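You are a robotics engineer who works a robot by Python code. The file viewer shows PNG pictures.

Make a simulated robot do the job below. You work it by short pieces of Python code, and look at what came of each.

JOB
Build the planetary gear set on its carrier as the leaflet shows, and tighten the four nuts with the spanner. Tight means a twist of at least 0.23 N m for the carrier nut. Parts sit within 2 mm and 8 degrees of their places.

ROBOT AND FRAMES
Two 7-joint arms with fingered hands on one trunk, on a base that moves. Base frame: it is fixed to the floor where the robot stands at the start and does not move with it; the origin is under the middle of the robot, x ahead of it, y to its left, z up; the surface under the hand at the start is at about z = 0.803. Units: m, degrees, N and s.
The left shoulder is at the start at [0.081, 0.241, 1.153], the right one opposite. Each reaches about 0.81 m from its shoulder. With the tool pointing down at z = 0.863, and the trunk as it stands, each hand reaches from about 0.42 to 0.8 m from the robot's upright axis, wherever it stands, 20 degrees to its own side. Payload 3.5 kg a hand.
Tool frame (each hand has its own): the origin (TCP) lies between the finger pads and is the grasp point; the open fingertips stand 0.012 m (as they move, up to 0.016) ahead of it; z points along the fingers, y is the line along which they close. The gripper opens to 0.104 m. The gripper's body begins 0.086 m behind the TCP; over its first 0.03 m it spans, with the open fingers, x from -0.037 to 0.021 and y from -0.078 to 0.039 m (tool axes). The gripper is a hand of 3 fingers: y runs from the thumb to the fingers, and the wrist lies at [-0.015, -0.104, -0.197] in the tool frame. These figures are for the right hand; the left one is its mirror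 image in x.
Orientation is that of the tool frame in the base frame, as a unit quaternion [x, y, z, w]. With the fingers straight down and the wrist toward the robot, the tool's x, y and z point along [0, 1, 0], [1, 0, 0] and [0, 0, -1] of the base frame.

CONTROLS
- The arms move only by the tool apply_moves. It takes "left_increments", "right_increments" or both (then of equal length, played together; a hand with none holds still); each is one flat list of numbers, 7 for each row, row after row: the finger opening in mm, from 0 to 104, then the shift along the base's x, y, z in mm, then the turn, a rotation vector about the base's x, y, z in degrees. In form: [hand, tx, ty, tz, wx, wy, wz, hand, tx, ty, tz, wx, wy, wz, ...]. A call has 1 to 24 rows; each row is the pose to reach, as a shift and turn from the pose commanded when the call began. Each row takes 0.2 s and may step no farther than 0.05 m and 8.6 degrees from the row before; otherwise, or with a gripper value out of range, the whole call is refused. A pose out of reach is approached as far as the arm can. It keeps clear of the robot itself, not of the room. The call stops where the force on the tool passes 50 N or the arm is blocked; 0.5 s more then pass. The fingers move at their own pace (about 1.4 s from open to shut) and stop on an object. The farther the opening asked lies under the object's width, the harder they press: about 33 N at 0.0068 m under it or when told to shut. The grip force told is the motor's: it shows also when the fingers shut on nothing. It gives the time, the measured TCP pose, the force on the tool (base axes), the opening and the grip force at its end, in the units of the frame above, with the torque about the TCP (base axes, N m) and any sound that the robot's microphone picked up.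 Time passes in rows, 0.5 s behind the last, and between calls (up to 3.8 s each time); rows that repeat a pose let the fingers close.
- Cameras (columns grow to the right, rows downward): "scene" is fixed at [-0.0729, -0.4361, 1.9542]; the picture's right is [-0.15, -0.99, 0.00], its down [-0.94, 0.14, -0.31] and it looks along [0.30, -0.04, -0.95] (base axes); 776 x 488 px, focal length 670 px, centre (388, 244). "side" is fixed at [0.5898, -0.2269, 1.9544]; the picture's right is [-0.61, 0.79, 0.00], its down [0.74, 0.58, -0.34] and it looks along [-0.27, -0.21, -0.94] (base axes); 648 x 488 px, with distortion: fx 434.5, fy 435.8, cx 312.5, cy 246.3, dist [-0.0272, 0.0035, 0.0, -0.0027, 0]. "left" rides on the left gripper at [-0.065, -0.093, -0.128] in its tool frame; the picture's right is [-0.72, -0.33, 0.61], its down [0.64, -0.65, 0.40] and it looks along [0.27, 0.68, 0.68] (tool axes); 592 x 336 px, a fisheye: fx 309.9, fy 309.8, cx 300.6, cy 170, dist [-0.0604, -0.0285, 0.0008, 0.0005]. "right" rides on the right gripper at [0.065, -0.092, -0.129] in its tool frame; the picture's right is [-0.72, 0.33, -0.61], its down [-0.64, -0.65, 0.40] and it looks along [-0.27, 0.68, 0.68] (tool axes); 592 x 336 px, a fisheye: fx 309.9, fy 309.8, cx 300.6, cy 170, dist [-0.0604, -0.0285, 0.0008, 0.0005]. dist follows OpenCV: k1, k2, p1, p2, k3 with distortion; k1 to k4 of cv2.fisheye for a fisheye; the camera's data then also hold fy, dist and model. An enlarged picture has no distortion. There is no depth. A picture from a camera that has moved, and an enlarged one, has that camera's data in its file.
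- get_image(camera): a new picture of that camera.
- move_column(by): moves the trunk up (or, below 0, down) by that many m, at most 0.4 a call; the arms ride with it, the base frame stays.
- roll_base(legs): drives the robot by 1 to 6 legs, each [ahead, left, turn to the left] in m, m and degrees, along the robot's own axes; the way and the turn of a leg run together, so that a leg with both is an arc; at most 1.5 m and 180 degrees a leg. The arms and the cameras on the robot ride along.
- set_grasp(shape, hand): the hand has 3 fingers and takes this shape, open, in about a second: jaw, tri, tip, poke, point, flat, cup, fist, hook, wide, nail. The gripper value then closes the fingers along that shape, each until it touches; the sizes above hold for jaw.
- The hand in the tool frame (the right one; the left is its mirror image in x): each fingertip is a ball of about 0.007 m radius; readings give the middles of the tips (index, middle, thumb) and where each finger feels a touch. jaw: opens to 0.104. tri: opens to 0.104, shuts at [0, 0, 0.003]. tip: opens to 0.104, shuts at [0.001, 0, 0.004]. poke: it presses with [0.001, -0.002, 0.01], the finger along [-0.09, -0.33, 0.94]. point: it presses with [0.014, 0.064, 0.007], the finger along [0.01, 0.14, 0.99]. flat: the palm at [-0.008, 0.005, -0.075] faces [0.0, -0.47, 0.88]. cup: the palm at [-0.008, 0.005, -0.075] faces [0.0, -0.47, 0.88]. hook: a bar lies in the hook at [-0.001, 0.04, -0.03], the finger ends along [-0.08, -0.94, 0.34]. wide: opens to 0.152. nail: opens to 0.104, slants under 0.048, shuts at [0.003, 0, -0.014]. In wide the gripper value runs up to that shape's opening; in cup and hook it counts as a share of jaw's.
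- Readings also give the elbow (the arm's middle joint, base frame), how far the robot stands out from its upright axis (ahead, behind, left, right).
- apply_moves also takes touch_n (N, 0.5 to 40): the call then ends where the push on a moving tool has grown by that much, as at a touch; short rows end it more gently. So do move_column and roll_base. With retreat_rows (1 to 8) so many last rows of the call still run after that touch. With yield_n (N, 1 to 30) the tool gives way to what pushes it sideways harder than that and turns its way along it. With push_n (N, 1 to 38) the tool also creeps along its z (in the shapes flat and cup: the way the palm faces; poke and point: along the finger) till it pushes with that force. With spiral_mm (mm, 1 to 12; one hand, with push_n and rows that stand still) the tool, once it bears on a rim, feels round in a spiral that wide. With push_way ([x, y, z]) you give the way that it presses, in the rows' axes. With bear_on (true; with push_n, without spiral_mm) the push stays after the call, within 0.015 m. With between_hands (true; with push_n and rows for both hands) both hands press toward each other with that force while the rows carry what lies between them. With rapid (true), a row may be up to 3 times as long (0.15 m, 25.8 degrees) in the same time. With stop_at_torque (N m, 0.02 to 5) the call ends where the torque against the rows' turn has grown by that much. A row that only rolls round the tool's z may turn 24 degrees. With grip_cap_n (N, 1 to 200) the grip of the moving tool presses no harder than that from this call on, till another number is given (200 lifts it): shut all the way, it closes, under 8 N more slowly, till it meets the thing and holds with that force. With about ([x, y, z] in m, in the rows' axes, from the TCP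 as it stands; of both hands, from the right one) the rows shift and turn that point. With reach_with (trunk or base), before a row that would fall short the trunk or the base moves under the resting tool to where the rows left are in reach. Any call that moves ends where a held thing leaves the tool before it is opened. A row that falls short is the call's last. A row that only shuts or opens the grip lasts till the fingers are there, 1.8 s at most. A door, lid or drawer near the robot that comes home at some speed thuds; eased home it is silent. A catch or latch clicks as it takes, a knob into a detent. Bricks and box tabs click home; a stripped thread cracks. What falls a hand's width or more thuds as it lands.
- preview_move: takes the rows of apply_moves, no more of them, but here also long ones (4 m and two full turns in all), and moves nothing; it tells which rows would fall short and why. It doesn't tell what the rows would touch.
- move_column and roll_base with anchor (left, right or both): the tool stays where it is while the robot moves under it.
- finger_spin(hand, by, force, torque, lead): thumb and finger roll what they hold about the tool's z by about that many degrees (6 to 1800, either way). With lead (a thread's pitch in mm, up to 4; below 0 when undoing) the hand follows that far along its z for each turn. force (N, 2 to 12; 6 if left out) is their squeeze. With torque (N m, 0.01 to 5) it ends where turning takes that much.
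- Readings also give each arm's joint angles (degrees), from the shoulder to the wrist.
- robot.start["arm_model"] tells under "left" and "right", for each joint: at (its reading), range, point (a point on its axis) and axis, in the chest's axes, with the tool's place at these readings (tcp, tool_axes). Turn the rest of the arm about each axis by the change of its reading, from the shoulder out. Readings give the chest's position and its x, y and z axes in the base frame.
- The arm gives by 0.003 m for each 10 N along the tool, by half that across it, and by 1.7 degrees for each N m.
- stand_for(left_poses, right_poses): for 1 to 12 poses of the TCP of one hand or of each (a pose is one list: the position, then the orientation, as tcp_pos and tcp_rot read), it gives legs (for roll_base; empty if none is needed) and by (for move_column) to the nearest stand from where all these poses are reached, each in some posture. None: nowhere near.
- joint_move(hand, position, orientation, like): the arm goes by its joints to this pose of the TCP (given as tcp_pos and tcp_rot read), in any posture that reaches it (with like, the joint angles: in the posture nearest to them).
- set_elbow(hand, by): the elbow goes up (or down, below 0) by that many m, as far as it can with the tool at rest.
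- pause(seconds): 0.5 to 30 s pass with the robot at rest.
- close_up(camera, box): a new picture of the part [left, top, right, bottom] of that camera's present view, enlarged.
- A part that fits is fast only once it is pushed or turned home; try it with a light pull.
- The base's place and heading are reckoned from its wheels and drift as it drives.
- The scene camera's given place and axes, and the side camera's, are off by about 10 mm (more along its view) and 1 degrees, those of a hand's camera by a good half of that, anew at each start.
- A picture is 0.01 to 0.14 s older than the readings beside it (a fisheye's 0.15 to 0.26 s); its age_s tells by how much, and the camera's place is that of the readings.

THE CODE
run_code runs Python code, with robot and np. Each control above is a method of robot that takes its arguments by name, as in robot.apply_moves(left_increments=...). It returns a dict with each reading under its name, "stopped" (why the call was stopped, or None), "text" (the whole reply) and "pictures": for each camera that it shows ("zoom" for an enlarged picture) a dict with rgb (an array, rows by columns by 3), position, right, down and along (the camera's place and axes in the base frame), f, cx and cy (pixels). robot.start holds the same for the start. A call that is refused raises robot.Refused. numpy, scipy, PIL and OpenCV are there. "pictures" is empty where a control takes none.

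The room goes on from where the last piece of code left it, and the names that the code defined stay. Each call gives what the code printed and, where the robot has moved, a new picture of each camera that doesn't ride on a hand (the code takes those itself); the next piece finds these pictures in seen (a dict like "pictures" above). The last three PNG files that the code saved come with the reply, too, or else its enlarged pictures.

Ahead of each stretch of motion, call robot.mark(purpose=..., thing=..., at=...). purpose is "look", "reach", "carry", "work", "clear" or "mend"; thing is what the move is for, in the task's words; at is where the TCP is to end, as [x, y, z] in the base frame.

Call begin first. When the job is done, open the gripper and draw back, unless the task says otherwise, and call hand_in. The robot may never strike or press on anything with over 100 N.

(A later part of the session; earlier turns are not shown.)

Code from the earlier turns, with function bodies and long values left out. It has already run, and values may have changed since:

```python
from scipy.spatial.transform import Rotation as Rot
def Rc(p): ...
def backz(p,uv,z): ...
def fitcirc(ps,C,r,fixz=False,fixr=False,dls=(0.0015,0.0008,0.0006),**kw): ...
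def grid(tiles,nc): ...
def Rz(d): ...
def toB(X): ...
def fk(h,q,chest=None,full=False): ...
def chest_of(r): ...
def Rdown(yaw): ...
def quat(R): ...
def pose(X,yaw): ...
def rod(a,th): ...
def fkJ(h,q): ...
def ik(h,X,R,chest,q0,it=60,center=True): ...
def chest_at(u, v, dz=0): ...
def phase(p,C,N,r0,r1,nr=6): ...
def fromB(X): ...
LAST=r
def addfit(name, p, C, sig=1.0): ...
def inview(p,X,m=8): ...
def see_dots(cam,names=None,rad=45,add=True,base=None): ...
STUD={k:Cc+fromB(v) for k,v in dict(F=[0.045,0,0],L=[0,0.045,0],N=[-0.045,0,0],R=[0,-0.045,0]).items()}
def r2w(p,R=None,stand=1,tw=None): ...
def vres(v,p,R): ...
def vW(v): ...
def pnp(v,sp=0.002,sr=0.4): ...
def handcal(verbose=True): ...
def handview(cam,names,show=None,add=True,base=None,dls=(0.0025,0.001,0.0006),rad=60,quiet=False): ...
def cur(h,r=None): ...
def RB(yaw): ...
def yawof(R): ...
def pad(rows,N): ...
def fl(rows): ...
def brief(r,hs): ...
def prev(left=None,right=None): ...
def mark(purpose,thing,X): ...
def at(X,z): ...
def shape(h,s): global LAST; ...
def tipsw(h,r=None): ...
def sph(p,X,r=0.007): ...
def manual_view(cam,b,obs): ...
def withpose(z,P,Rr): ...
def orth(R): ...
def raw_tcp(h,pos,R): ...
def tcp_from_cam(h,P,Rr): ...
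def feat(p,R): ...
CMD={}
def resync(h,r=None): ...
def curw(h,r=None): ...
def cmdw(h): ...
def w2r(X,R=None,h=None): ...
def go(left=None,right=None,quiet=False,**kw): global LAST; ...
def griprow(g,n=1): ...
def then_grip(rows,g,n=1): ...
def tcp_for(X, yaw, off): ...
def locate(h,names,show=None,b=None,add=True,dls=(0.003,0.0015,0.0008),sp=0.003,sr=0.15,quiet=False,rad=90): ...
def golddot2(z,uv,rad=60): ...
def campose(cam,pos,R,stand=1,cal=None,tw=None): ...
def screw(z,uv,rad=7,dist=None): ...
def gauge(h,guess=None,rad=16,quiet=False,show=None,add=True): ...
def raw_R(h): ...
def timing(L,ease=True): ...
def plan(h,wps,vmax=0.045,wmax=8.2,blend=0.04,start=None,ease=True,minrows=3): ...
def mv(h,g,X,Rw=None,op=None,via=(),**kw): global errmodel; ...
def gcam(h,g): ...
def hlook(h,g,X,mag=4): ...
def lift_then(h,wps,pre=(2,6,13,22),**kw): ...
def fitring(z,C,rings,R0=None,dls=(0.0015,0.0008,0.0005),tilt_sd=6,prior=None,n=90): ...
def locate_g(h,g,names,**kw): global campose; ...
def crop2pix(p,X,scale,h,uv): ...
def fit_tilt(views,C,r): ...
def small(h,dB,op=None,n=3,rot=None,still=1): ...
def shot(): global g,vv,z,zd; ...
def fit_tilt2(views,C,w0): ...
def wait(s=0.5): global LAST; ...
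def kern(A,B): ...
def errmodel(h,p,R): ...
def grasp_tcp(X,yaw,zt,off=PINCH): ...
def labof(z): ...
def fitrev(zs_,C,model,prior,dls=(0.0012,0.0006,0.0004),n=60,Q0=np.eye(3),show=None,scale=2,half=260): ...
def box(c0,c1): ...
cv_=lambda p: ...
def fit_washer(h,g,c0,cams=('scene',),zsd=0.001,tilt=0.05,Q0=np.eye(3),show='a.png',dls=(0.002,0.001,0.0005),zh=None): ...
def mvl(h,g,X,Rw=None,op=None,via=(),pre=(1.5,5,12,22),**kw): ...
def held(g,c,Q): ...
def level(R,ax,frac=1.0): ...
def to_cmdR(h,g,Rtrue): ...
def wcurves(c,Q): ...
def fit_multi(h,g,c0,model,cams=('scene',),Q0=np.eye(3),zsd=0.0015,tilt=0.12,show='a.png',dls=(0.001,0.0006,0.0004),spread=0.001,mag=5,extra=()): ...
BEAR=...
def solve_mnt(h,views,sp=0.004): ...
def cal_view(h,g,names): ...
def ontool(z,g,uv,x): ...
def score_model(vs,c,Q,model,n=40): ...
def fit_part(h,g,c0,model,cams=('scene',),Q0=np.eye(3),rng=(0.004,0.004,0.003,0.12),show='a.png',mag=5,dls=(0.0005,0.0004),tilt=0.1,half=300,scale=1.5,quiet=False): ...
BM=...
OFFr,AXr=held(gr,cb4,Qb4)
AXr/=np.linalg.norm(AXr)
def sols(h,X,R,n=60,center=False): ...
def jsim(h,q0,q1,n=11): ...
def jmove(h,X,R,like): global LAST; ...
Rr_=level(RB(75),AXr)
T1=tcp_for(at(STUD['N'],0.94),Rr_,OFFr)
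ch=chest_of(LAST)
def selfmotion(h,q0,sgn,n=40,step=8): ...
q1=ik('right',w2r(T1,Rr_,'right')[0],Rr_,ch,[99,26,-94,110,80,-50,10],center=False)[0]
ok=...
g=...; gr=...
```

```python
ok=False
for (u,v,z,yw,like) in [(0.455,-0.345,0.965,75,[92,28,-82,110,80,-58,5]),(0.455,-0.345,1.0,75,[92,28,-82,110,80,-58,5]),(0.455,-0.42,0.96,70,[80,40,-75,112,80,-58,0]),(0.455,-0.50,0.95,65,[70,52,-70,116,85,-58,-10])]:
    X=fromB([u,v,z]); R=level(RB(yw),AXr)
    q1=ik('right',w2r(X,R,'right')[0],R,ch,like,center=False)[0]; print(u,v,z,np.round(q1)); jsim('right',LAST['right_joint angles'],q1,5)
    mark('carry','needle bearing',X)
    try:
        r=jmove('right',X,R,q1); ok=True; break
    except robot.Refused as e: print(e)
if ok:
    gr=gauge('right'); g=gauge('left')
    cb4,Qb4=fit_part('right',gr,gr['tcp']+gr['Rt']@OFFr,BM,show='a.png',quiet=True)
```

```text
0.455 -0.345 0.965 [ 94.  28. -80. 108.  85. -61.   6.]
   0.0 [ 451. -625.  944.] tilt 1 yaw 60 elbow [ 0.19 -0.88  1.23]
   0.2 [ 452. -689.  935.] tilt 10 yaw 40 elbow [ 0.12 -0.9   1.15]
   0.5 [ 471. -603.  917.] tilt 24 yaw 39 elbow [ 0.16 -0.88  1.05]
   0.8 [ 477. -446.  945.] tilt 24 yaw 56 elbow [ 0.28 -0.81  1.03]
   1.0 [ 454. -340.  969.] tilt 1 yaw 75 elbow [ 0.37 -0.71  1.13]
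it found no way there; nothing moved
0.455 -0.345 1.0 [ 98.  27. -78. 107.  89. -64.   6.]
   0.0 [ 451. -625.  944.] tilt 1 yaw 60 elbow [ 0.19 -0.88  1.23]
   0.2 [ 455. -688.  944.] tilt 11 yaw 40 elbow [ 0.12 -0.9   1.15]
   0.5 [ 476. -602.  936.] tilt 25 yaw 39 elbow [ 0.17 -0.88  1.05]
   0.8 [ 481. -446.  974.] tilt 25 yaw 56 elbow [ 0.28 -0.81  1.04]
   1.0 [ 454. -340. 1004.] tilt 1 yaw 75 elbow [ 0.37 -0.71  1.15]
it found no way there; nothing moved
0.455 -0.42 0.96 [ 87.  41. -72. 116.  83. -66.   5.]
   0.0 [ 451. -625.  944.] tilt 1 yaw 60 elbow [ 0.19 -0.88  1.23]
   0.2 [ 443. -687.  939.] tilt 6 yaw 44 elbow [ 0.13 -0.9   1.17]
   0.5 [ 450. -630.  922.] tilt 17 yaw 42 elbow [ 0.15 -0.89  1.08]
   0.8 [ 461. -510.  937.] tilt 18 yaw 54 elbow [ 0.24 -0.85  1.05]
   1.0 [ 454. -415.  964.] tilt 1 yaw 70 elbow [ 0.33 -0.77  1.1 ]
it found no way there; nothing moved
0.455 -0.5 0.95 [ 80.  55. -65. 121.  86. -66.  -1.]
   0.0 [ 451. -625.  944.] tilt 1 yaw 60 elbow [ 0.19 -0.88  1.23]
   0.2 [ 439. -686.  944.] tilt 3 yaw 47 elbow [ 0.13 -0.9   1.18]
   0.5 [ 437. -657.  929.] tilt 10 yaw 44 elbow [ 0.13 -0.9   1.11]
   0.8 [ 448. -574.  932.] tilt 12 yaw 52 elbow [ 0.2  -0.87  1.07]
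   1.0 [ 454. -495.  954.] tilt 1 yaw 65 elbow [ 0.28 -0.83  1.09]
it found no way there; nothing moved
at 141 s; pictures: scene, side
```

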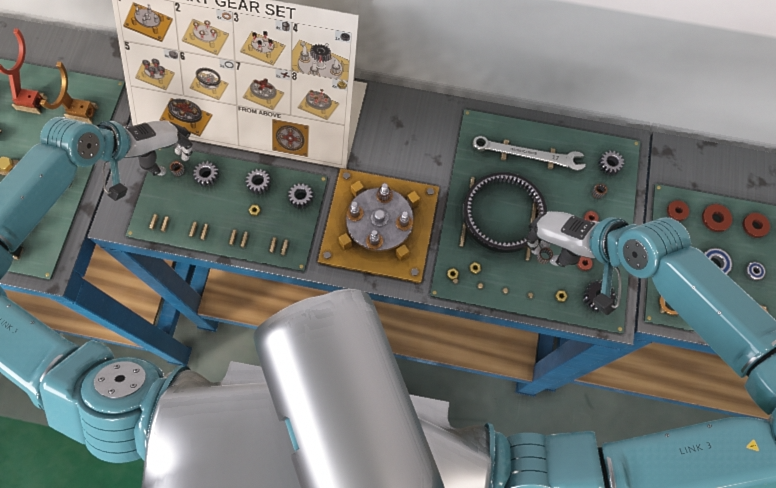

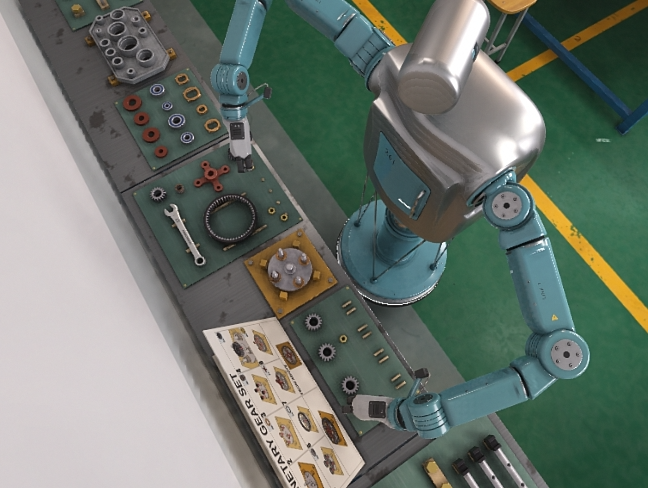

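```python
for du,dv,dz,yw in [(-0.04,-0.03,0,60),(-0.06,-0.03,0,60),(-0.08,-0.03,0,60),(-0.06,-0.05,0,60),(-0.08,0,0,45),(-0.06,-0.03,0,35),(-0.1,-0.03,0,50),(-0.07,-0.05,0.0,45)]:
    X=CMD['right'][0]+fromB([du,dv,dz]); q=LAST['right_joint angles']
    for t in np.linspace(0.2,1,5): q=ik('right',CMD['right'][0]*(1-t)+X*t,RB(60+(yw-60)*t),ch,q,it=10,center=False)[0]
    sm=selfmotion('right',q,-1,n=40); print((du,dv,yw),np.round(q).astype(int),'->',np.round(sm[-1][0]).astype(int),np.round(toB(sm[-1][1]),2),len(sm),'min|q2-90|',round(min(abs(s[0][1]-90) for s in sm),1),'q4',round(q[3]))
```

```text
(-0.04, -0.03, 60) [-19  95  24 125 108 -50 -29] -> [-66  92  74 125 105 -54 -27] [ 0.13 -0.9   1.15] 9 min|q2-90| 2.2 q4 125
(-0.06, -0.03, 60) [-14  87  24 129 103 -58 -26] -> [  25   34   19  129   78 -115  -25] [ 0.18 -0.78  0.92] 13 min|q2-90| 4.5 q4 129
(-0.08, -0.03, 60) [-12  77  27 133  98 -67 -23] -> [  21   35   22  133   80 -115  -24] [ 0.17 -0.78  0.92] 10 min|q2-90| 15.3 q4 133
(-0.06, -0.05, 60) [-14  81  27 127 103 -64 -29] -> [  24   36   22  127   79 -115  -28] [ 0.17 -0.79  0.92] 11 min|q2-90| 10.6 q4 127
(-0.08, 0, 45) [ -2  77  16 142  82 -65   5] -> [  21   30   19  142   68 -115   -8] [ 0.17 -0.76  0.9 ] 10 min|q2-90| 17.3 q4 142
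(-0.06, -0.03, 35) [ -5  74  21 139  78 -69  10] -> [  21   30   22  139   62 -115   -7] [ 0.17 -0.76  0.9 ] 10 min|q2-90| 20.0 q4 139
(-0.1, -0.03, 50) [-13  66  33 141  89 -76 -11] -> [  16   33   28  141   77 -115  -15] [ 0.14 -0.78  0.91] 8 min|q2-90| 27.7 q4 141
(-0.07, -0.05, 45) [-11  70  30 135  88 -72  -9] -> [  20   33   27  135   72 -115  -17] [ 0.16 -0.77  0.91] 9 min|q2-90| 23.8 q4 135
at 141 s; pictures: none, as the robot has not moved
```

```python
pw=cmdw('right')[0]
for du,dv,dz,yw in [(0,0,0,15),(-0.02,0,0,15),(-0.04,0,0,20),(-0.04,-0.03,0.0,20),(-0.06,-0.03,0,35),(-0.03,0,0.04,20)]:
    X=CMD['right'][0]+fromB([du,dv,dz]); q=LAST['right_joint angles']
    for t in np.linspace(0.2,1,5): q=ik('right',CMD['right'][0]*(1-t)+X*t,RB(60+(yw-60)*t),ch,q,it=10,center=False)[0]
    sm=selfmotion('right',q,-1,n=40); print((du,dv,dz,yw),np.round(q).astype(int),'->',np.round(sm[-1][0]).astype(int),'min|q2-90|',round(min(abs(s[0][1]-90) for s in sm),1))
    R=level(RB(20),AXr); T1=tcp_for(at(STUD['R'],0.905),R,OFFr)
    rr=plan('right',[(pw+fromB([du,dv,dz]),yw,0,0.01),(at(T1,0.92),R,0,0.015),(T1,R,0)],vmax=0.04)
    prev(right=rr)
```

```text
(0, 0, 0, 15) [-23 117  21 136  59 -42  66] -> [-66 103  73 136  61 -60  53] min|q2-90| 12.5
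15 rows: right hand would fall short: row 12, 13, 14, 15 (row 12: joint 1, 2 at its end (1 is at the shoulder); short by 0.009 m and 0.0 degrees; another posture of the arm reaches the last pose; with reach_with the robot looks for a place from which the rows are in reach)
right fingertips at the last pose, as now bent (base frame): [[0.352, -0.531, 0.903], [0.347, -0.548, 0.903], [0.319, -0.537, 0.904]]
(-0.02, 0, 0, 15) [-19 113  19 140  58 -45  66] -> [-66 100  73 140  60 -62  54] min|q2-90| 9.6
15 rows: right hand would fall short: row 12, 13, 14, 15 (row 12: joint 1, 2 at its end (1 is at the shoulder); short by 0.009 m and 0.0 degrees; another posture of the arm reaches the last pose; with reach_with the robot looks for a place from which the rows are in reach)
right fingertips at the last pose, as now bent (base frame): [[0.352, -0.531, 0.903], [0.347, -0.548, 0.903], [0.319, -0.537, 0.904]]
(-0.04, 0, 0, 20) [-13 107  14 143  60 -46  57] -> [-66  95  73 143  62 -60  47] min|q2-90| 5.4
14 rows: right hand would fall short: row 11, 12, 13, 14 (row 11: joint 1, 2 at its end (1 is at the shoulder); short by 0.006 m and 0.0 degrees; another posture of the arm reaches the last pose; with reach_with the robot looks for a place from which the rows are in reach)
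right fingertips at the last pose, as now bent (base frame): [[0.352, -0.531, 0.903], [0.347, -0.548, 0.903], [0.319, -0.537, 0.904]]
(-0.04, -0.03, 0.0, 20) [ 14  94  -8 141  67 -54  40] -> [ 155   91 -147  141   67  -58   38] min|q2-90| 0.4
15 rows: right hand would fall short: row 12, 13, 14, 15 (row 12: joint 1, 2 at its end (1 is at the shoulder); short by 0.007 m and 0.0 degrees; another posture of the arm reaches the last pose; with reach_with the robot looks for a place from which the rows are in reach)
right fingertips at the last pose, as now bent (base frame): [[0.352, -0.531, 0.903], [0.347, -0.548, 0.903], [0.319, -0.537, 0.904]]
(-0.06, -0.03, 0, 35) [ -5  74  21 139  78 -69  10] -> [  21   30   22  139   62 -115   -7] min|q2-90| 20.0
13 rows: right hand would fall short: row 10, 11, 12, 13 (row 10: joint 1, 2 at its end (1 is at the shoulder); short by 0.004 m and 0.0 degrees; another posture of the arm reaches the last pose; with reach_with the robot looks for a place from which the rows are in reach)
right fingertips at the last pose, as now bent (base frame): [[0.352, -0.531, 0.903], [0.347, -0.548, 0.903], [0.319, -0.537, 0.904]]
(-0.03, 0, 0.04, 20) [ -5 112  14 141  73 -45  51] -> [-66  97  83 141  72 -65  44] min|q2-90| 7.1
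14 rows: right hand would fall short: row 11, 12, 13, 14 (row 11: joint 1, 2 at its end (1 is at the shoulder); short by 0.006 m and 0.0 degrees; another posture of the arm reaches the last pose; with reach_with the robot looks for a place from which the rows are in reach)
right fingertips at the last pose, as now bent (base frame): [[0.352, -0.531, 0.903], [0.347, -0.548, 0.903], [0.319, -0.537, 0.904]]
at 141 s; pictures: scene, side
```

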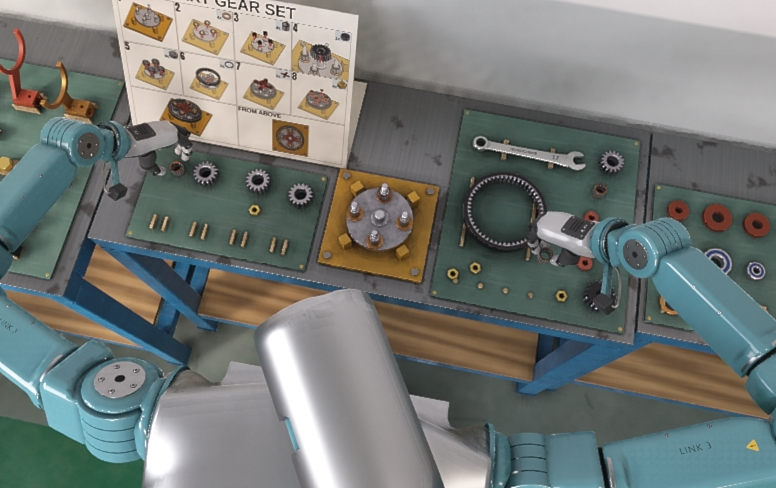

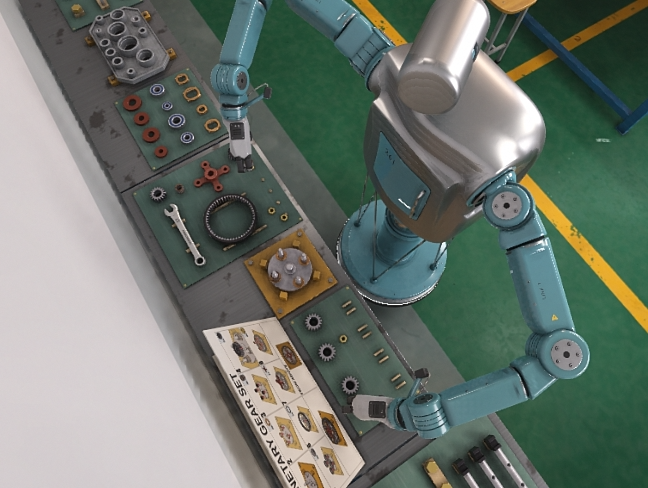

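```python
g=gauge('left')
cb1,Qb1=fit_part('left',g,BEAR['b1'],BM,show='b.png',quiet=True,rng=(0.002,0.002,0.002,0.02),tilt=0.01)
Tl=grasp_tcp(cb1,-35,0.8205,np.array([0.0010,0.0015,0.004])); el=toB(Tl-g['tcp'])*1e3; print(el)
rl=small('left',el+[-0.3,0.3,0],op=34,n=5,still=1)
Xv=pw+fromB([-0.06,-0.04,0]); rr=plan('right',[(Xv,50,0)],vmax=0.025)
prev(left=rl,right=rr); mark('reach','needle bearing',Tl)
r=go(left=rl,right=rr); print(toB(r['right_elbow']))
for q,el_,m,j in selfmotion('right',LAST['right_joint angles'],-1)[::2]: print(np.round(q).astype(int),np.round(toB(el_),3),round(m),j)
g=gauge('left'); print(np.round(g['Rt'].T@(cb1-g['tcp'])*1e3,2),r['left_fingertips'])
```

```text
gauge {'scene': 3, 'side': 4} rms px 0.19 TRUE [525.54  47.   842.34] yaw -35.24 | -read [ 2.3 -6.1 -3.1] -fk [ 1.6 -5.7 -2.4] -cmd [ 1.2 -2.9 -3.7]
 part B [526.3   44.28 822.97] axis [-0.017  0.001  1.   ] off [-1.83  2.12 19.37] ax [-0.006 -0.011 -1.   ] 445 / 480
[ -1.0445  -2.6737 -21.8381]
6 rows: every row is in reach
left fingertips at the last pose, as now bent (base frame): [[0.517, -0.155, 0.82], [0.531, -0.144, 0.82], [0.494, -0.111, 0.821]]
right fingertips at the last pose, as now bent (base frame): [[0.154, -0.744, 0.94], [0.158, -0.762, 0.941], [0.128, -0.766, 0.941]]
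  read-cmd [ 1.  -0.1 -0.9]
  read-cmd [ 1.6 -0.6  0.8]
left t=143.1 B=[525.7  42.1 819.6] yaw=-35.2 tilt=[ 0.  -0.4] F=[-0.8  0.7  0. ] T=[-0.01 -0.    0.03] open=32.2 gf=0.0 q=[60.8, 71.8, -65.0, 88.3, 97.0, -43.3, -30.7]
right t=143.1 B=[ 392.9 -670.   940.8] yaw=49.9 tilt=[0.2 0.2] F=[ 1.1 -1.1  0. ] T=[-0.03 -0.01 -0.01] open=14.3 gf=5.2 q=[-13.3, 79.2, 26.7, 131.6, 93.1, -62.8, -13.7]
  > right_touch: [[0.0046, 0.0107, 0.0039], [-0.0062, 0.0055, 0.0025], [0.0025, -0.0107, 0.0033]]
  > left joints allow a turn about the tool's z of: [80.0, -210.0]
  > right joints allow a turn about the tool's z of: [30.0, -190.0]
[ 0.0997 -0.9017  1.1027]
[ -8  77  23 132  92 -66 -14] [ 0.102 -0.898  1.086] 12 4
[  2  69  18 132  89 -74 -13] [ 0.107 -0.887  1.048] 12 4
[  8  60  17 132  85 -84 -14] [ 0.117 -0.867  1.006] 12 4
[ 14  50  18 132  81 -95 -15] [ 0.133 -0.839  0.967] 12 4
[  19   41   20  132   77 -106  -17] [ 0.152 -0.806  0.934] 9 6
[  23   32   23  132   72 -115  -20] [ 0.173 -0.772  0.913] 0 6
 gauge {'scene': 3, 'side': 4} rms px 0.25 TRUE [524.65  43.03 818.97] yaw -35.26 | -read [ 0.7 -4.4 -4.3] -fk [ 2.  -5.6 -2.1] -cmd [ 1.7 -4.4 -5.3]
[ 1.99  0.64 -3.99] [[-0.006, 0.0237, 0.0042], [0.0106, 0.0229, 0.0036], [0.0002, -0.0248, 0.0022]]
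at 143 s; pictures: scene, side, b.png
```

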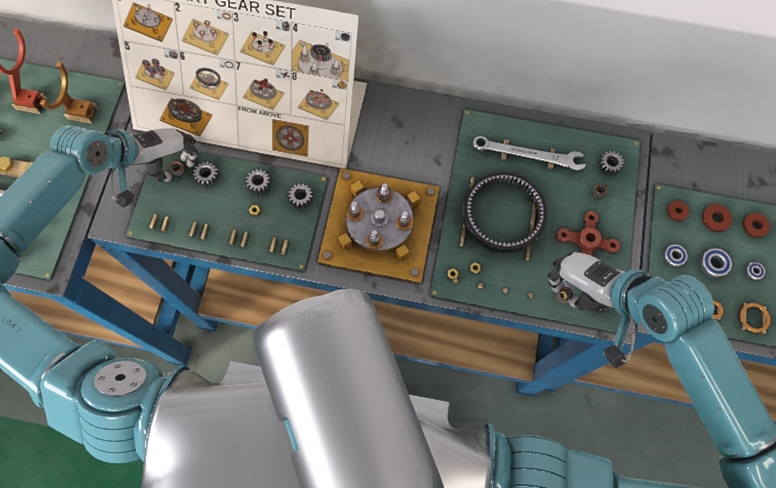

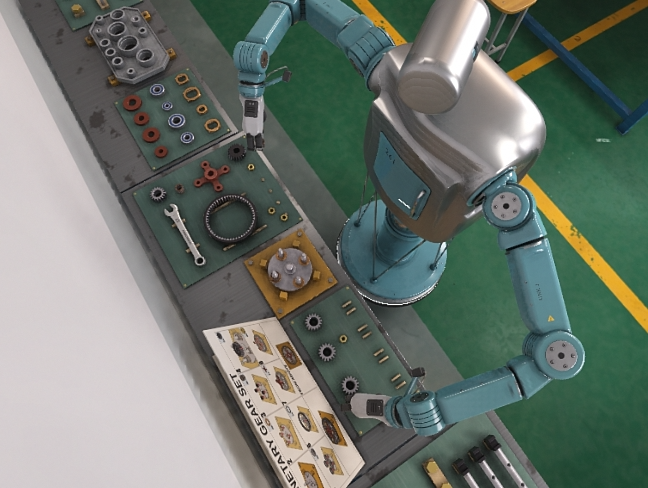

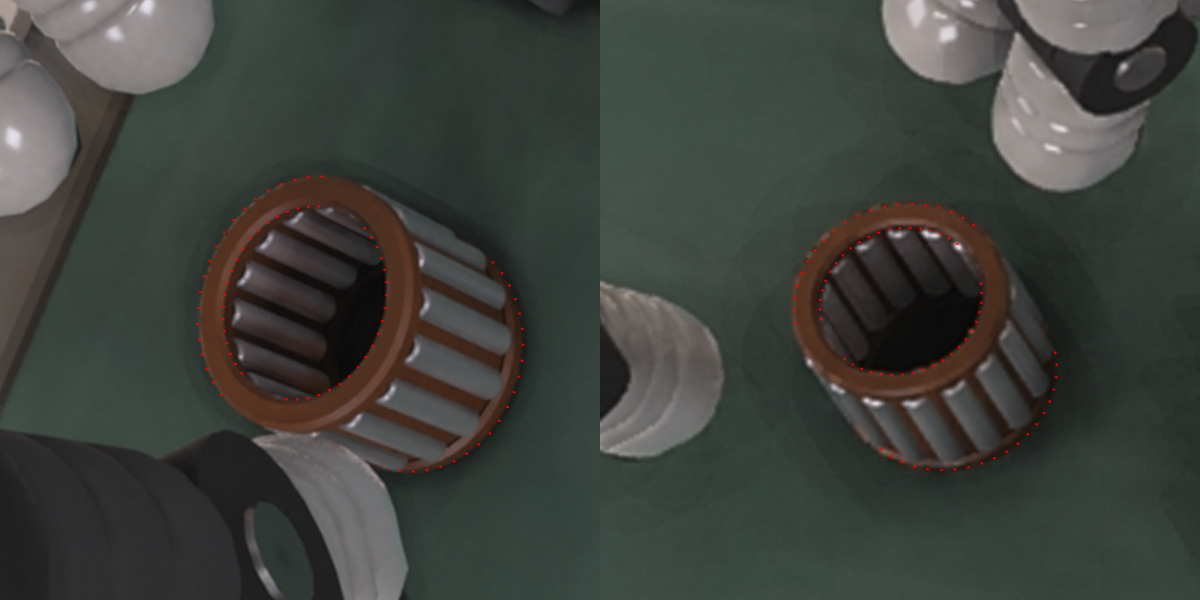

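```python
pw=cmdw('right')[0]
Rr_=level(RB(75),AXr); T1=tcp_for(at(STUD['N'],0.905),Rr_,OFFr)
rr=plan('right',[(at(T1,0.918),Rr_,0,0.015),(T1,Rr_,0)],vmax=0.036); prev(right=rr)
q=np.array(LAST['right_joint angles'])
p,R=CMD['right']
for row in rr:
    q,e,m,j,el_=ik('right',p+row[1:4]/1000,Rot.from_rotvec(np.radians(row[4:])).as_matrix()@R,ch,q,it=8,center=False); print(np.round(q).astype(int),np.round(toB(el_),2),round(e,4))
```

```text
13 rows: every row is in reach
right fingertips at the last pose, as now bent (base frame): [[0.317, -0.462, 0.903], [0.328, -0.476, 0.903], [0.303, -0.492, 0.904]]
[-12  84  23 133  94 -58 -12] [ 0.11 -0.9   1.12] 0.0
[-14 101  16 133  97 -41  -8] [ 0.14 -0.9   1.2 ] 0.0
[-22 113  20 133  99 -30  -5] [ 0.18 -0.87  1.24] 0.0
[-29 122  25 132  98 -24   1] [ 0.22 -0.85  1.27] 0.0
[-33 130  29 131  96 -20   5] [ 0.25 -0.82  1.28] 0.0
[-37 137  33 128  96 -17   9] [ 0.28 -0.79  1.29] 0.0
[-41 143  37 125  97 -16  11] [ 0.3  -0.76  1.29] 0.0
[-45 147  43 121  98 -17  11] [ 0.32 -0.75  1.28] 0.0062
[-52 147  51 117  97 -22  10] [ 0.33 -0.74  1.26] 0.029
[-60 147  61 112  95 -29   9] [ 0.35 -0.74  1.23] 0.0569
[-66 147  68 108  93 -34   8] [ 0.35 -0.74  1.2 ] 0.0818
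[-66 147  68 108  91 -34   8] [ 0.35 -0.74  1.2 ] 0.0931
[-66 147  67 108  91 -33   8] [ 0.35 -0.74  1.2 ] 0.0948
at 143 s; pictures: scene, side
```

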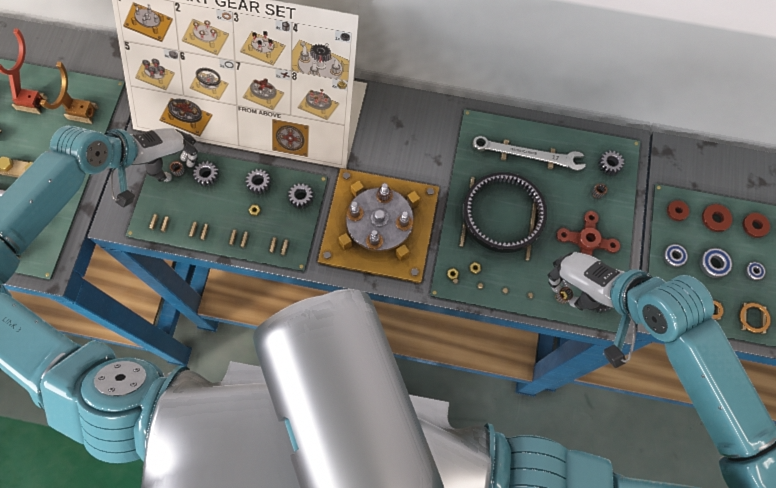

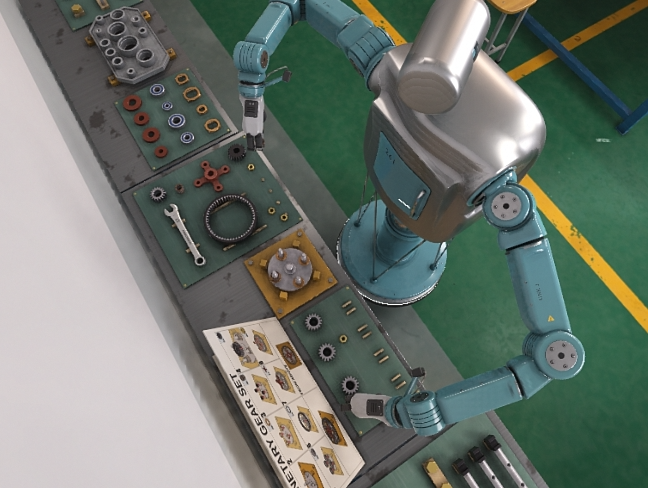

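```python
mark('carry','needle bearing',pw)
r=robot.set_elbow(hand='right',by=-0.09); LAST=r; brief(r,['right']); print(toB(r['right_elbow']), np.round(toB(cur('right')[0]-CMD['right'][0])*1e3,1))
rr=plan('right',[(at(T1,0.918),Rr_,0,0.015),(T1,Rr_,0)],vmax=0.036); prev(right=rr)
def rowsim(h,rows,every=2):
    q=np.array(LAST[h+'_joint angles']); p,R=CMD[h]; ch=chest_of(LAST)
    for i,row in enumerate(rows):
        q,e,m,j,el_=ik(h,p+row[1:4]/1000,Rot.from_rotvec(np.radians(row[4:])).as_matrix()@R,ch,q,it=8,center=False)
        if i%every==0 or i==len(rows)-1: print('  ',np.round(q).astype(int),np.round(toB(el_),2),round(e,4))
rowsim('right',rr)
```

```text
right t=144.4 B=[ 392.8 -669.8  940.4] yaw=50.0 tilt=[-0.2  0.2] F=[0.7 0.  1.1] T=[ 0.01 -0.02 -0.02] open=14.3 gf=5.0 q=[7.2, 62.2, 16.6, 131.6, 85.6, -82.1, -13.8]
  > right_touch: [[0.0053, 0.0112, 0.0036], [-0.0056, 0.0055, 0.003], [0.002, -0.0103, 0.0031]]
[ 0.1161 -0.8727  1.0188] [ 1.6 -0.4  0.4]
13 rows: every row is in reach
right fingertips at the last pose, as now bent (base frame): [[0.317, -0.462, 0.903], [0.328, -0.476, 0.903], [0.303, -0.492, 0.904]]
   [ 11  63  11 133  85 -81 -12] [ 0.12 -0.87  1.02] 0.0
   [ 32  60 -13 133  80 -80  -5] [ 0.18 -0.86  1.01] 0.0
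   [ 44  47 -26 131  73 -86  -2] [ 0.23 -0.81  0.99] 0.0
   [ 51  36 -36 125  67 -88  -1] [ 0.28 -0.76  0.98] 0.0
   [ 57  25 -43 116  63 -88  -3] [ 0.31 -0.71  0.97] 0.0
   [ 60  16 -48 107  61 -87  -6] [ 0.33 -0.66  0.98] 0.0
   [ 59  17 -49 107  60 -85  -7] [ 0.32 -0.66  0.97] 0.0
at 144 s; pictures: scene, side
```

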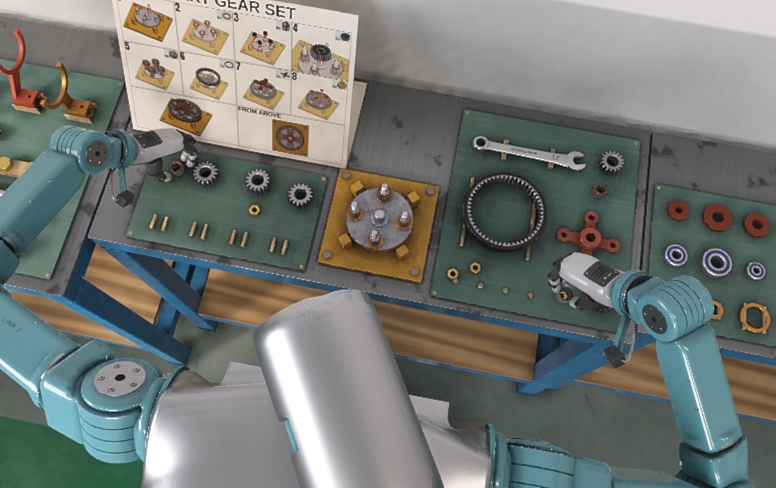

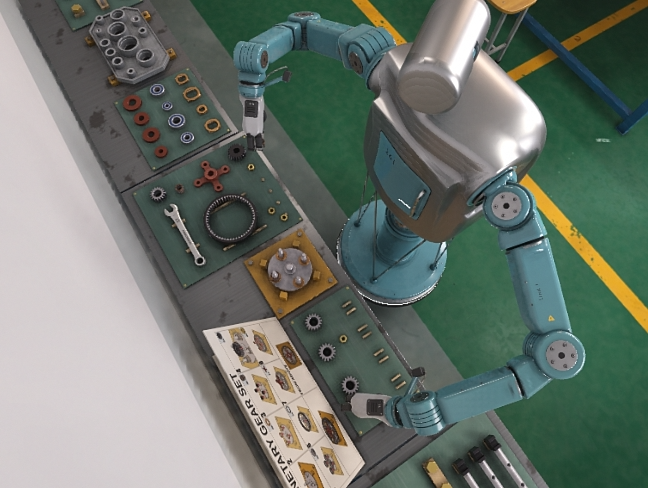

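```python
g=gauge('left'); o=g['Rt'].T@(cb1-g['tcp'])*1e3; print(o)
dl=g['Rt']@(o-np.array([1.2,1.3,-3.2]))
rl=np.array([[31,*dl,0,0,0],[31,*dl,0,0,0]]+[[0,*dl,0,0,0]]*3)
mark('carry','needle bearing',T1)
r=go(left=rl,right=np.vstack([rr,rr[-1:]]),grip_cap_n=5)
gr=gauge('right'); g=gauge('left')
cb4,Qb4=fit_part('right',gr,gr['tcp']+gr['Rt']@OFFr,BM,show='a.png',quiet=True)
cb1,Qb1=fit_part('left',g,cb1,BM,show='b.png',quiet=True)
print(r['left_fingertips'],r['right_fingertips'])
```

```text
gauge {'scene': 3, 'side': 4} rms px 0.2 TRUE [524.31  42.84 819.73] yaw -35.23 | -read [ 1.9 -4.8 -3.6] -fk [ 1.7 -4.4 -2.9] -cmd [ 1.3 -4.6 -4.5]
[ 2.3318  0.8101 -3.231 ]
  read-cmd [-1.5  0.5 -1. ]
  read-cmd [ 2.1 -1.   1.8]
left t=147.4 B=[523.4  44.1 819.8] yaw=-35.2 tilt=[ 0.  -0.4] F=[0.7 0.4 0.5] T=[-0.02 -0.01 -0.02] open=13.5 gf=4.7 q=[60.8, 72.0, -64.9, 88.3, 97.2, -43.4, -30.9]
right t=147.4 B=[ 458.3 -350.2  904.6] yaw=74.9 tilt=[-0.2  1.3] F=[-0.4  0.2 -0.2] T=[-0.07 -0.06  0.01] open=14.3 gf=5.5 q=[58.7, 16.1, -47.9, 106.4, 60.2, -86.1, -7.5]
  > left_touch: [[-0.0031, 0.0095, 0.0039], [0.0095, 0.0106, 0.0037], [0.0009, -0.0105, 0.0033]]
  > right_touch: [[0.005, 0.0118, 0.0043], [-0.0059, 0.0067, 0.0025], [0.0014, -0.0117, 0.0021]]
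  > left joints allow a turn about the tool's z of: [80.0, -210.0]
  > right joints allow a turn about the tool's z of: [70.0, -160.0]
 gauge {'scene': 4, 'side': 4} rms px 0.16 TRUE [ 459.76 -350.55  903.71] yaw 74.91 | -read [ 2.6 -5.6 -4.4] -fk [ 2.4 -7.  -3.9] -cmd [ 4.6 -6.6 -2.6]
 gauge {'scene': 2, 'side': 4} rms px 0.17 TRUE [524.02  43.9  819.93] yaw -35.2 | -read [ 2.3 -5.3 -3.4] -fk [ 1.7 -5.9 -3.5] -cmd [ 0.8 -4.8 -4.3]
 part B [ 456.35 -348.77  905.97] axis [0.01  0.003 1.   ] off [ 3.81  0.81 -2.19] ax [ 0.011 -0.    -1.   ] 421 / 480
 part B [527.24  45.83 823.11] axis [ 0.007 -0.05   0.999] off [ 3.44  1.53 -3.16] ax [-0.034  0.039 -0.999] 405 / 478
[[-0.0055, 0.0138, 0.0044], [0.0106, 0.0156, 0.004], [-0.0005, -0.0163, 0.0023]] [[0.0057, 0.0162, 0.004], [-0.0113, 0.0108, 0.004], [-0.0005, -0.0175, 0.003]]
at 147 s; pictures: scene, side, a.png, b.png
```

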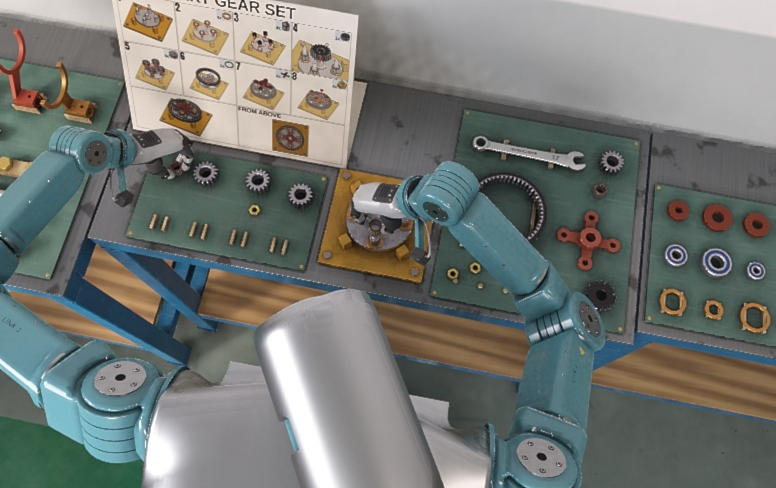

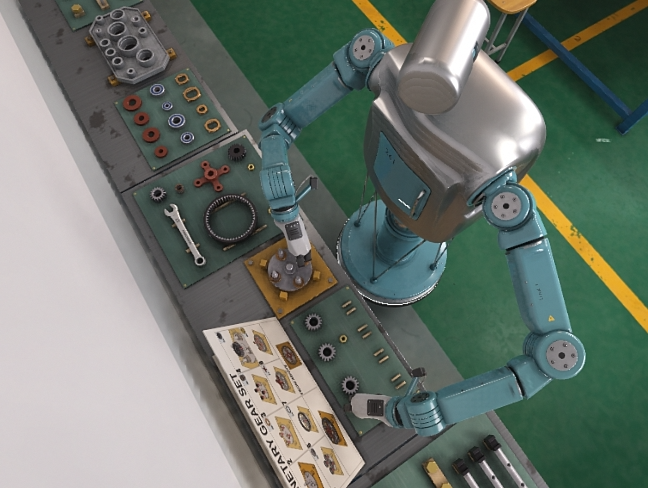

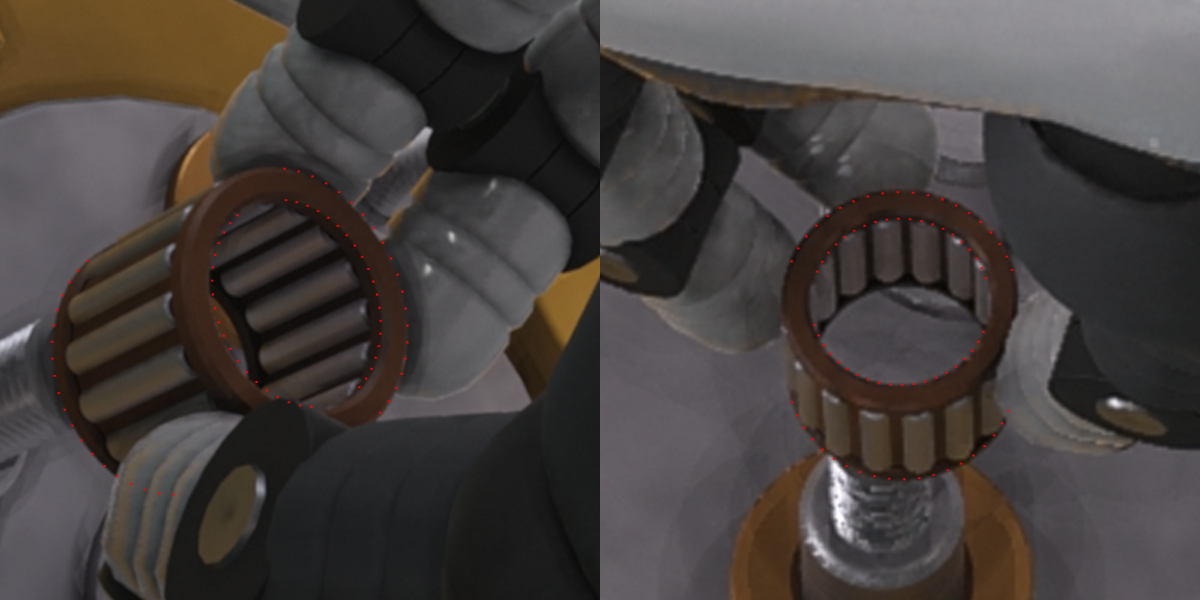

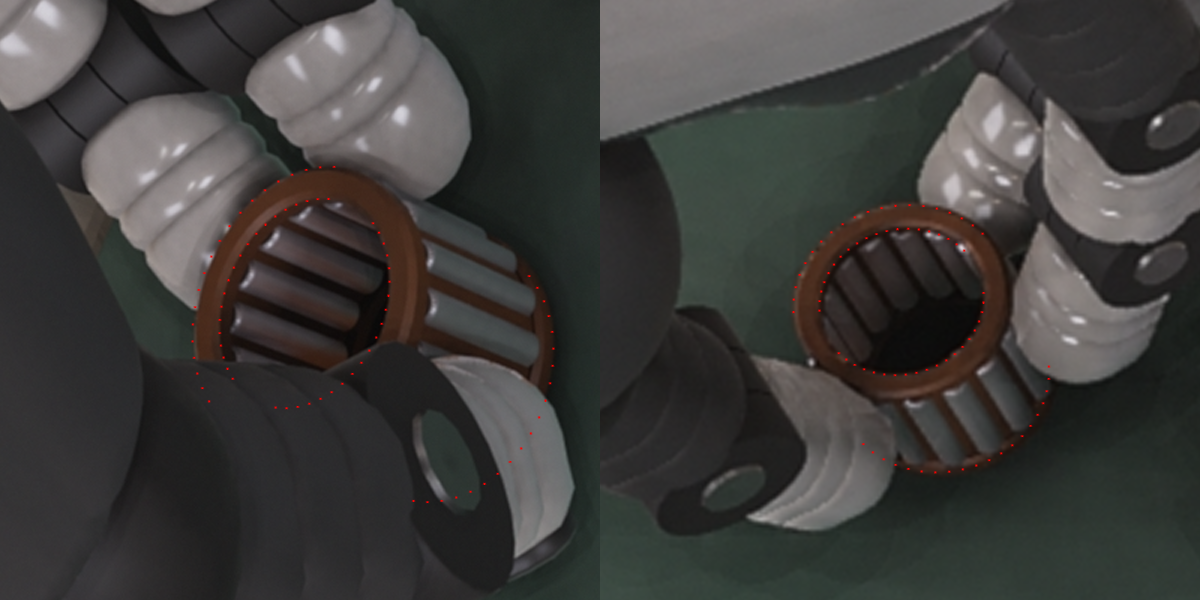

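```python
OFFr,AXr=held(gr,cb4,Qb4); OFF,AX=held(g,cb1,Qb1)
d=[(-1.5,0.9,-1.5),(-2.3,1.3,-5),(-2.3,1.3,-12),(-2.3,1.3,-19),(-2.3,1.3,-23.5),(-2.3,1.3,-25),(-2.3,1.3,-25)]
mark('carry','needle bearing',gr['tcp']+fromB(d[-1])/1000)
r=go(right=np.array([[0,*fromB(x),0,0,0] for x in d]))
gr=gauge('right'); c0=gr['tcp']+gr['Rt']@OFFr; print(toB(c0)*1e3)
cb4,Qb4=fit_part('right',gr,c0,BM,rng=(0.0015,0.0015,0.0015,0.05),quiet=True)
```

```text
read-cmd [-0.4 -1.2  0.1]
right t=148.9 B=[ 454.7 -350.   877.4] yaw=74.9 tilt=[-0.2  1.4] F=[-0.4  0.1  0.2] T=[-0.01  0.01  0.02] open=16.2 gf=5.5 q=[55.7, 16.8, -49.4, 106.3, 58.1, -83.4, -8.8]
  > left_touch: [[-0.0026, 0.0095, 0.0033], [0.0088, 0.0113, 0.0038], [0.0014, -0.0102, 0.0021]]
  > right_touch: [[0.0042, 0.0108, 0.0037], -, [0.0021, -0.0114, 0.0031]]
  > right joints allow a turn about the tool's z of: [80.0, -160.0]
 gauge {'scene': 4, 'side': 4} rms px 0.12 TRUE [ 455.75 -349.77  878.77] yaw 74.91 | -read [ 3.3 -5.9 -2.6] -fk [ 3.2 -7.1 -2.9] -cmd [ 2.9 -7.1 -2.6]
[ 452.3332 -347.9939  881.032 ]
 part B [ 452.44 -347.54  881.23] axis [0.006 0.024 1.   ] off [ 3.82  1.27 -2.39] ax [ 0.021  0.018 -1.   ] 427 / 480
at 149 s; pictures: scene, side, a.png
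```

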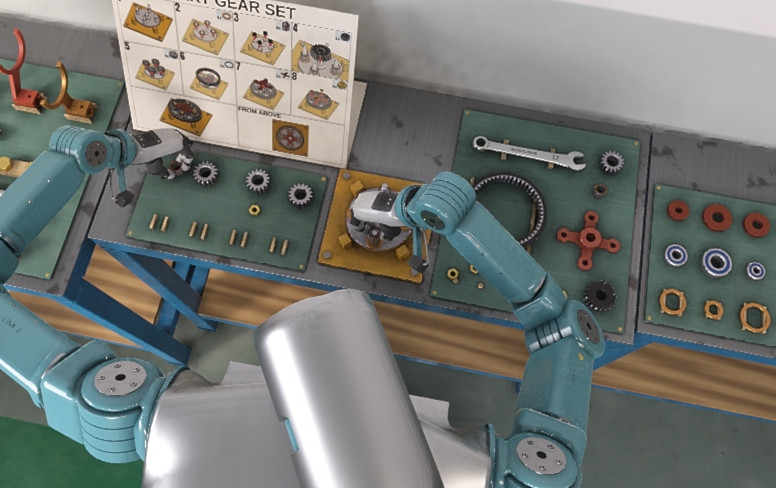

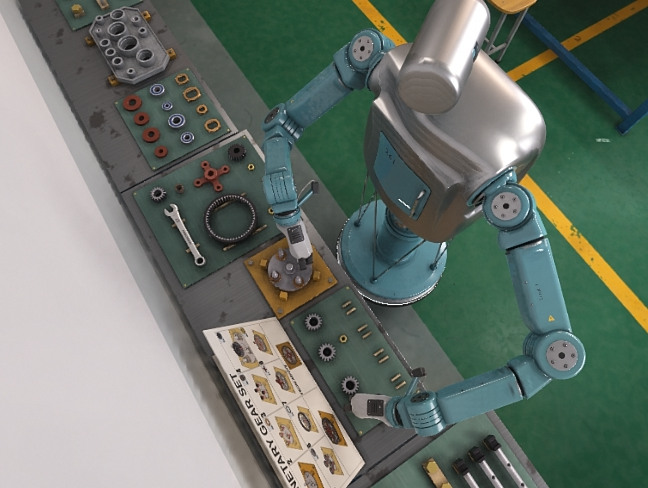

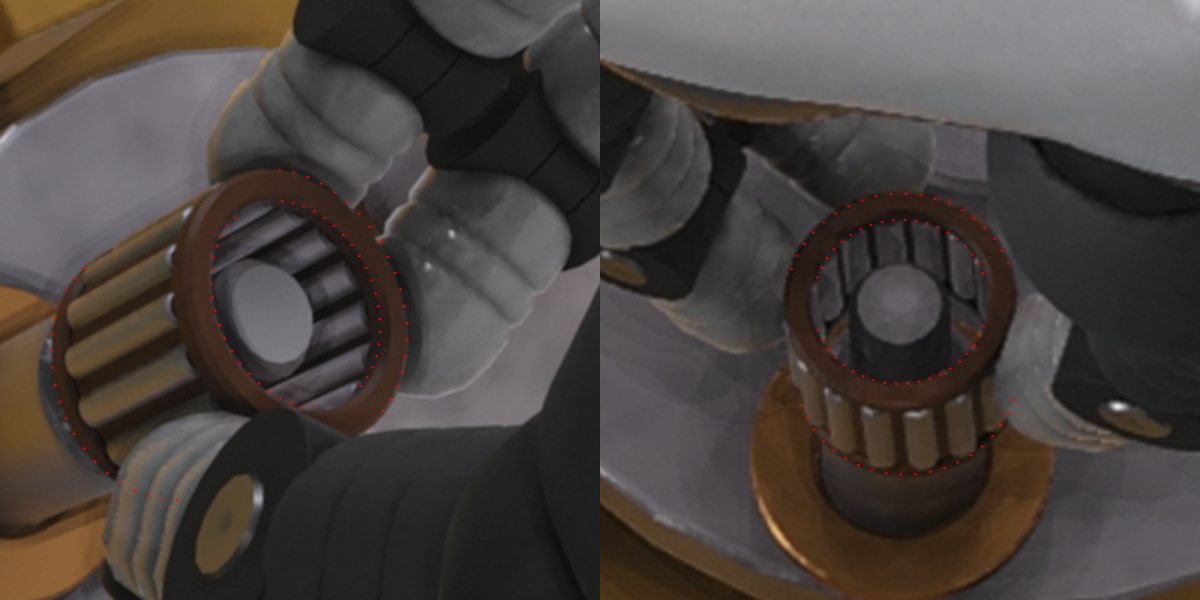

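```python
d=[(0.25,0.45,z) for z in(-1.2,-2.6,-4,-5.5,-7.5,-10.5,-14.5,-19,-23,-25.3)]
mark('carry','needle bearing',gr['tcp']+fromB(d[-1])/1000)
r=go(right=np.array([[0,*fromB(x),0,0,0] for x in d]),touch_n=5)
gr=gauge('right'); c0=gr['tcp']+gr['Rt']@OFFr; print(toB(c0)*1e3)
cb4,Qb4=fit_part('right',gr,c0,BM,rng=(0.0015,0.0015,0.004,0.05),quiet=True)
```

```text
read-cmd [ 1.1 -0.9  0.4]
right t=151.4 B=[ 456.9 -349.4  852.9] yaw=74.9 tilt=[-0.2  1.3] F=[ 0.2 -0.   0.1] T=[0.01 0.03 0.04] open=16.3 gf=4.7 q=[53.2, 17.3, -50.6, 104.7, 56.4, -80.2, -11.0]
  > left_touch: [[-0.0028, 0.0087, 0.0041], [0.0097, 0.011, 0.0039], [0.0012, -0.0098, 0.0031]]
  > right_touch: [[0.0059, 0.0108, 0.0036], -, [0.0025, -0.0115, 0.0029]]
  > right joints allow a turn about the tool's z of: [80.0, -160.0]
 gauge {'scene': 4, 'side': 4} rms px 0.14 TRUE [ 455.83 -349.64  852.68] yaw 74.89 | -read [ 1.6 -6.5 -3.7] -fk [ 2.5 -7.1 -3.4] -cmd [ 2.8 -7.4 -3.4]
[ 452.4099 -347.8697  854.9345]
 part B [ 452.82 -347.06  854.68] axis [-0.036  0.003  0.999] off [ 3.62  1.7  -1.94] ax [ 0.055 -0.013 -0.998] 391 / 457
at 151 s; pictures: scene, side, a.png
```

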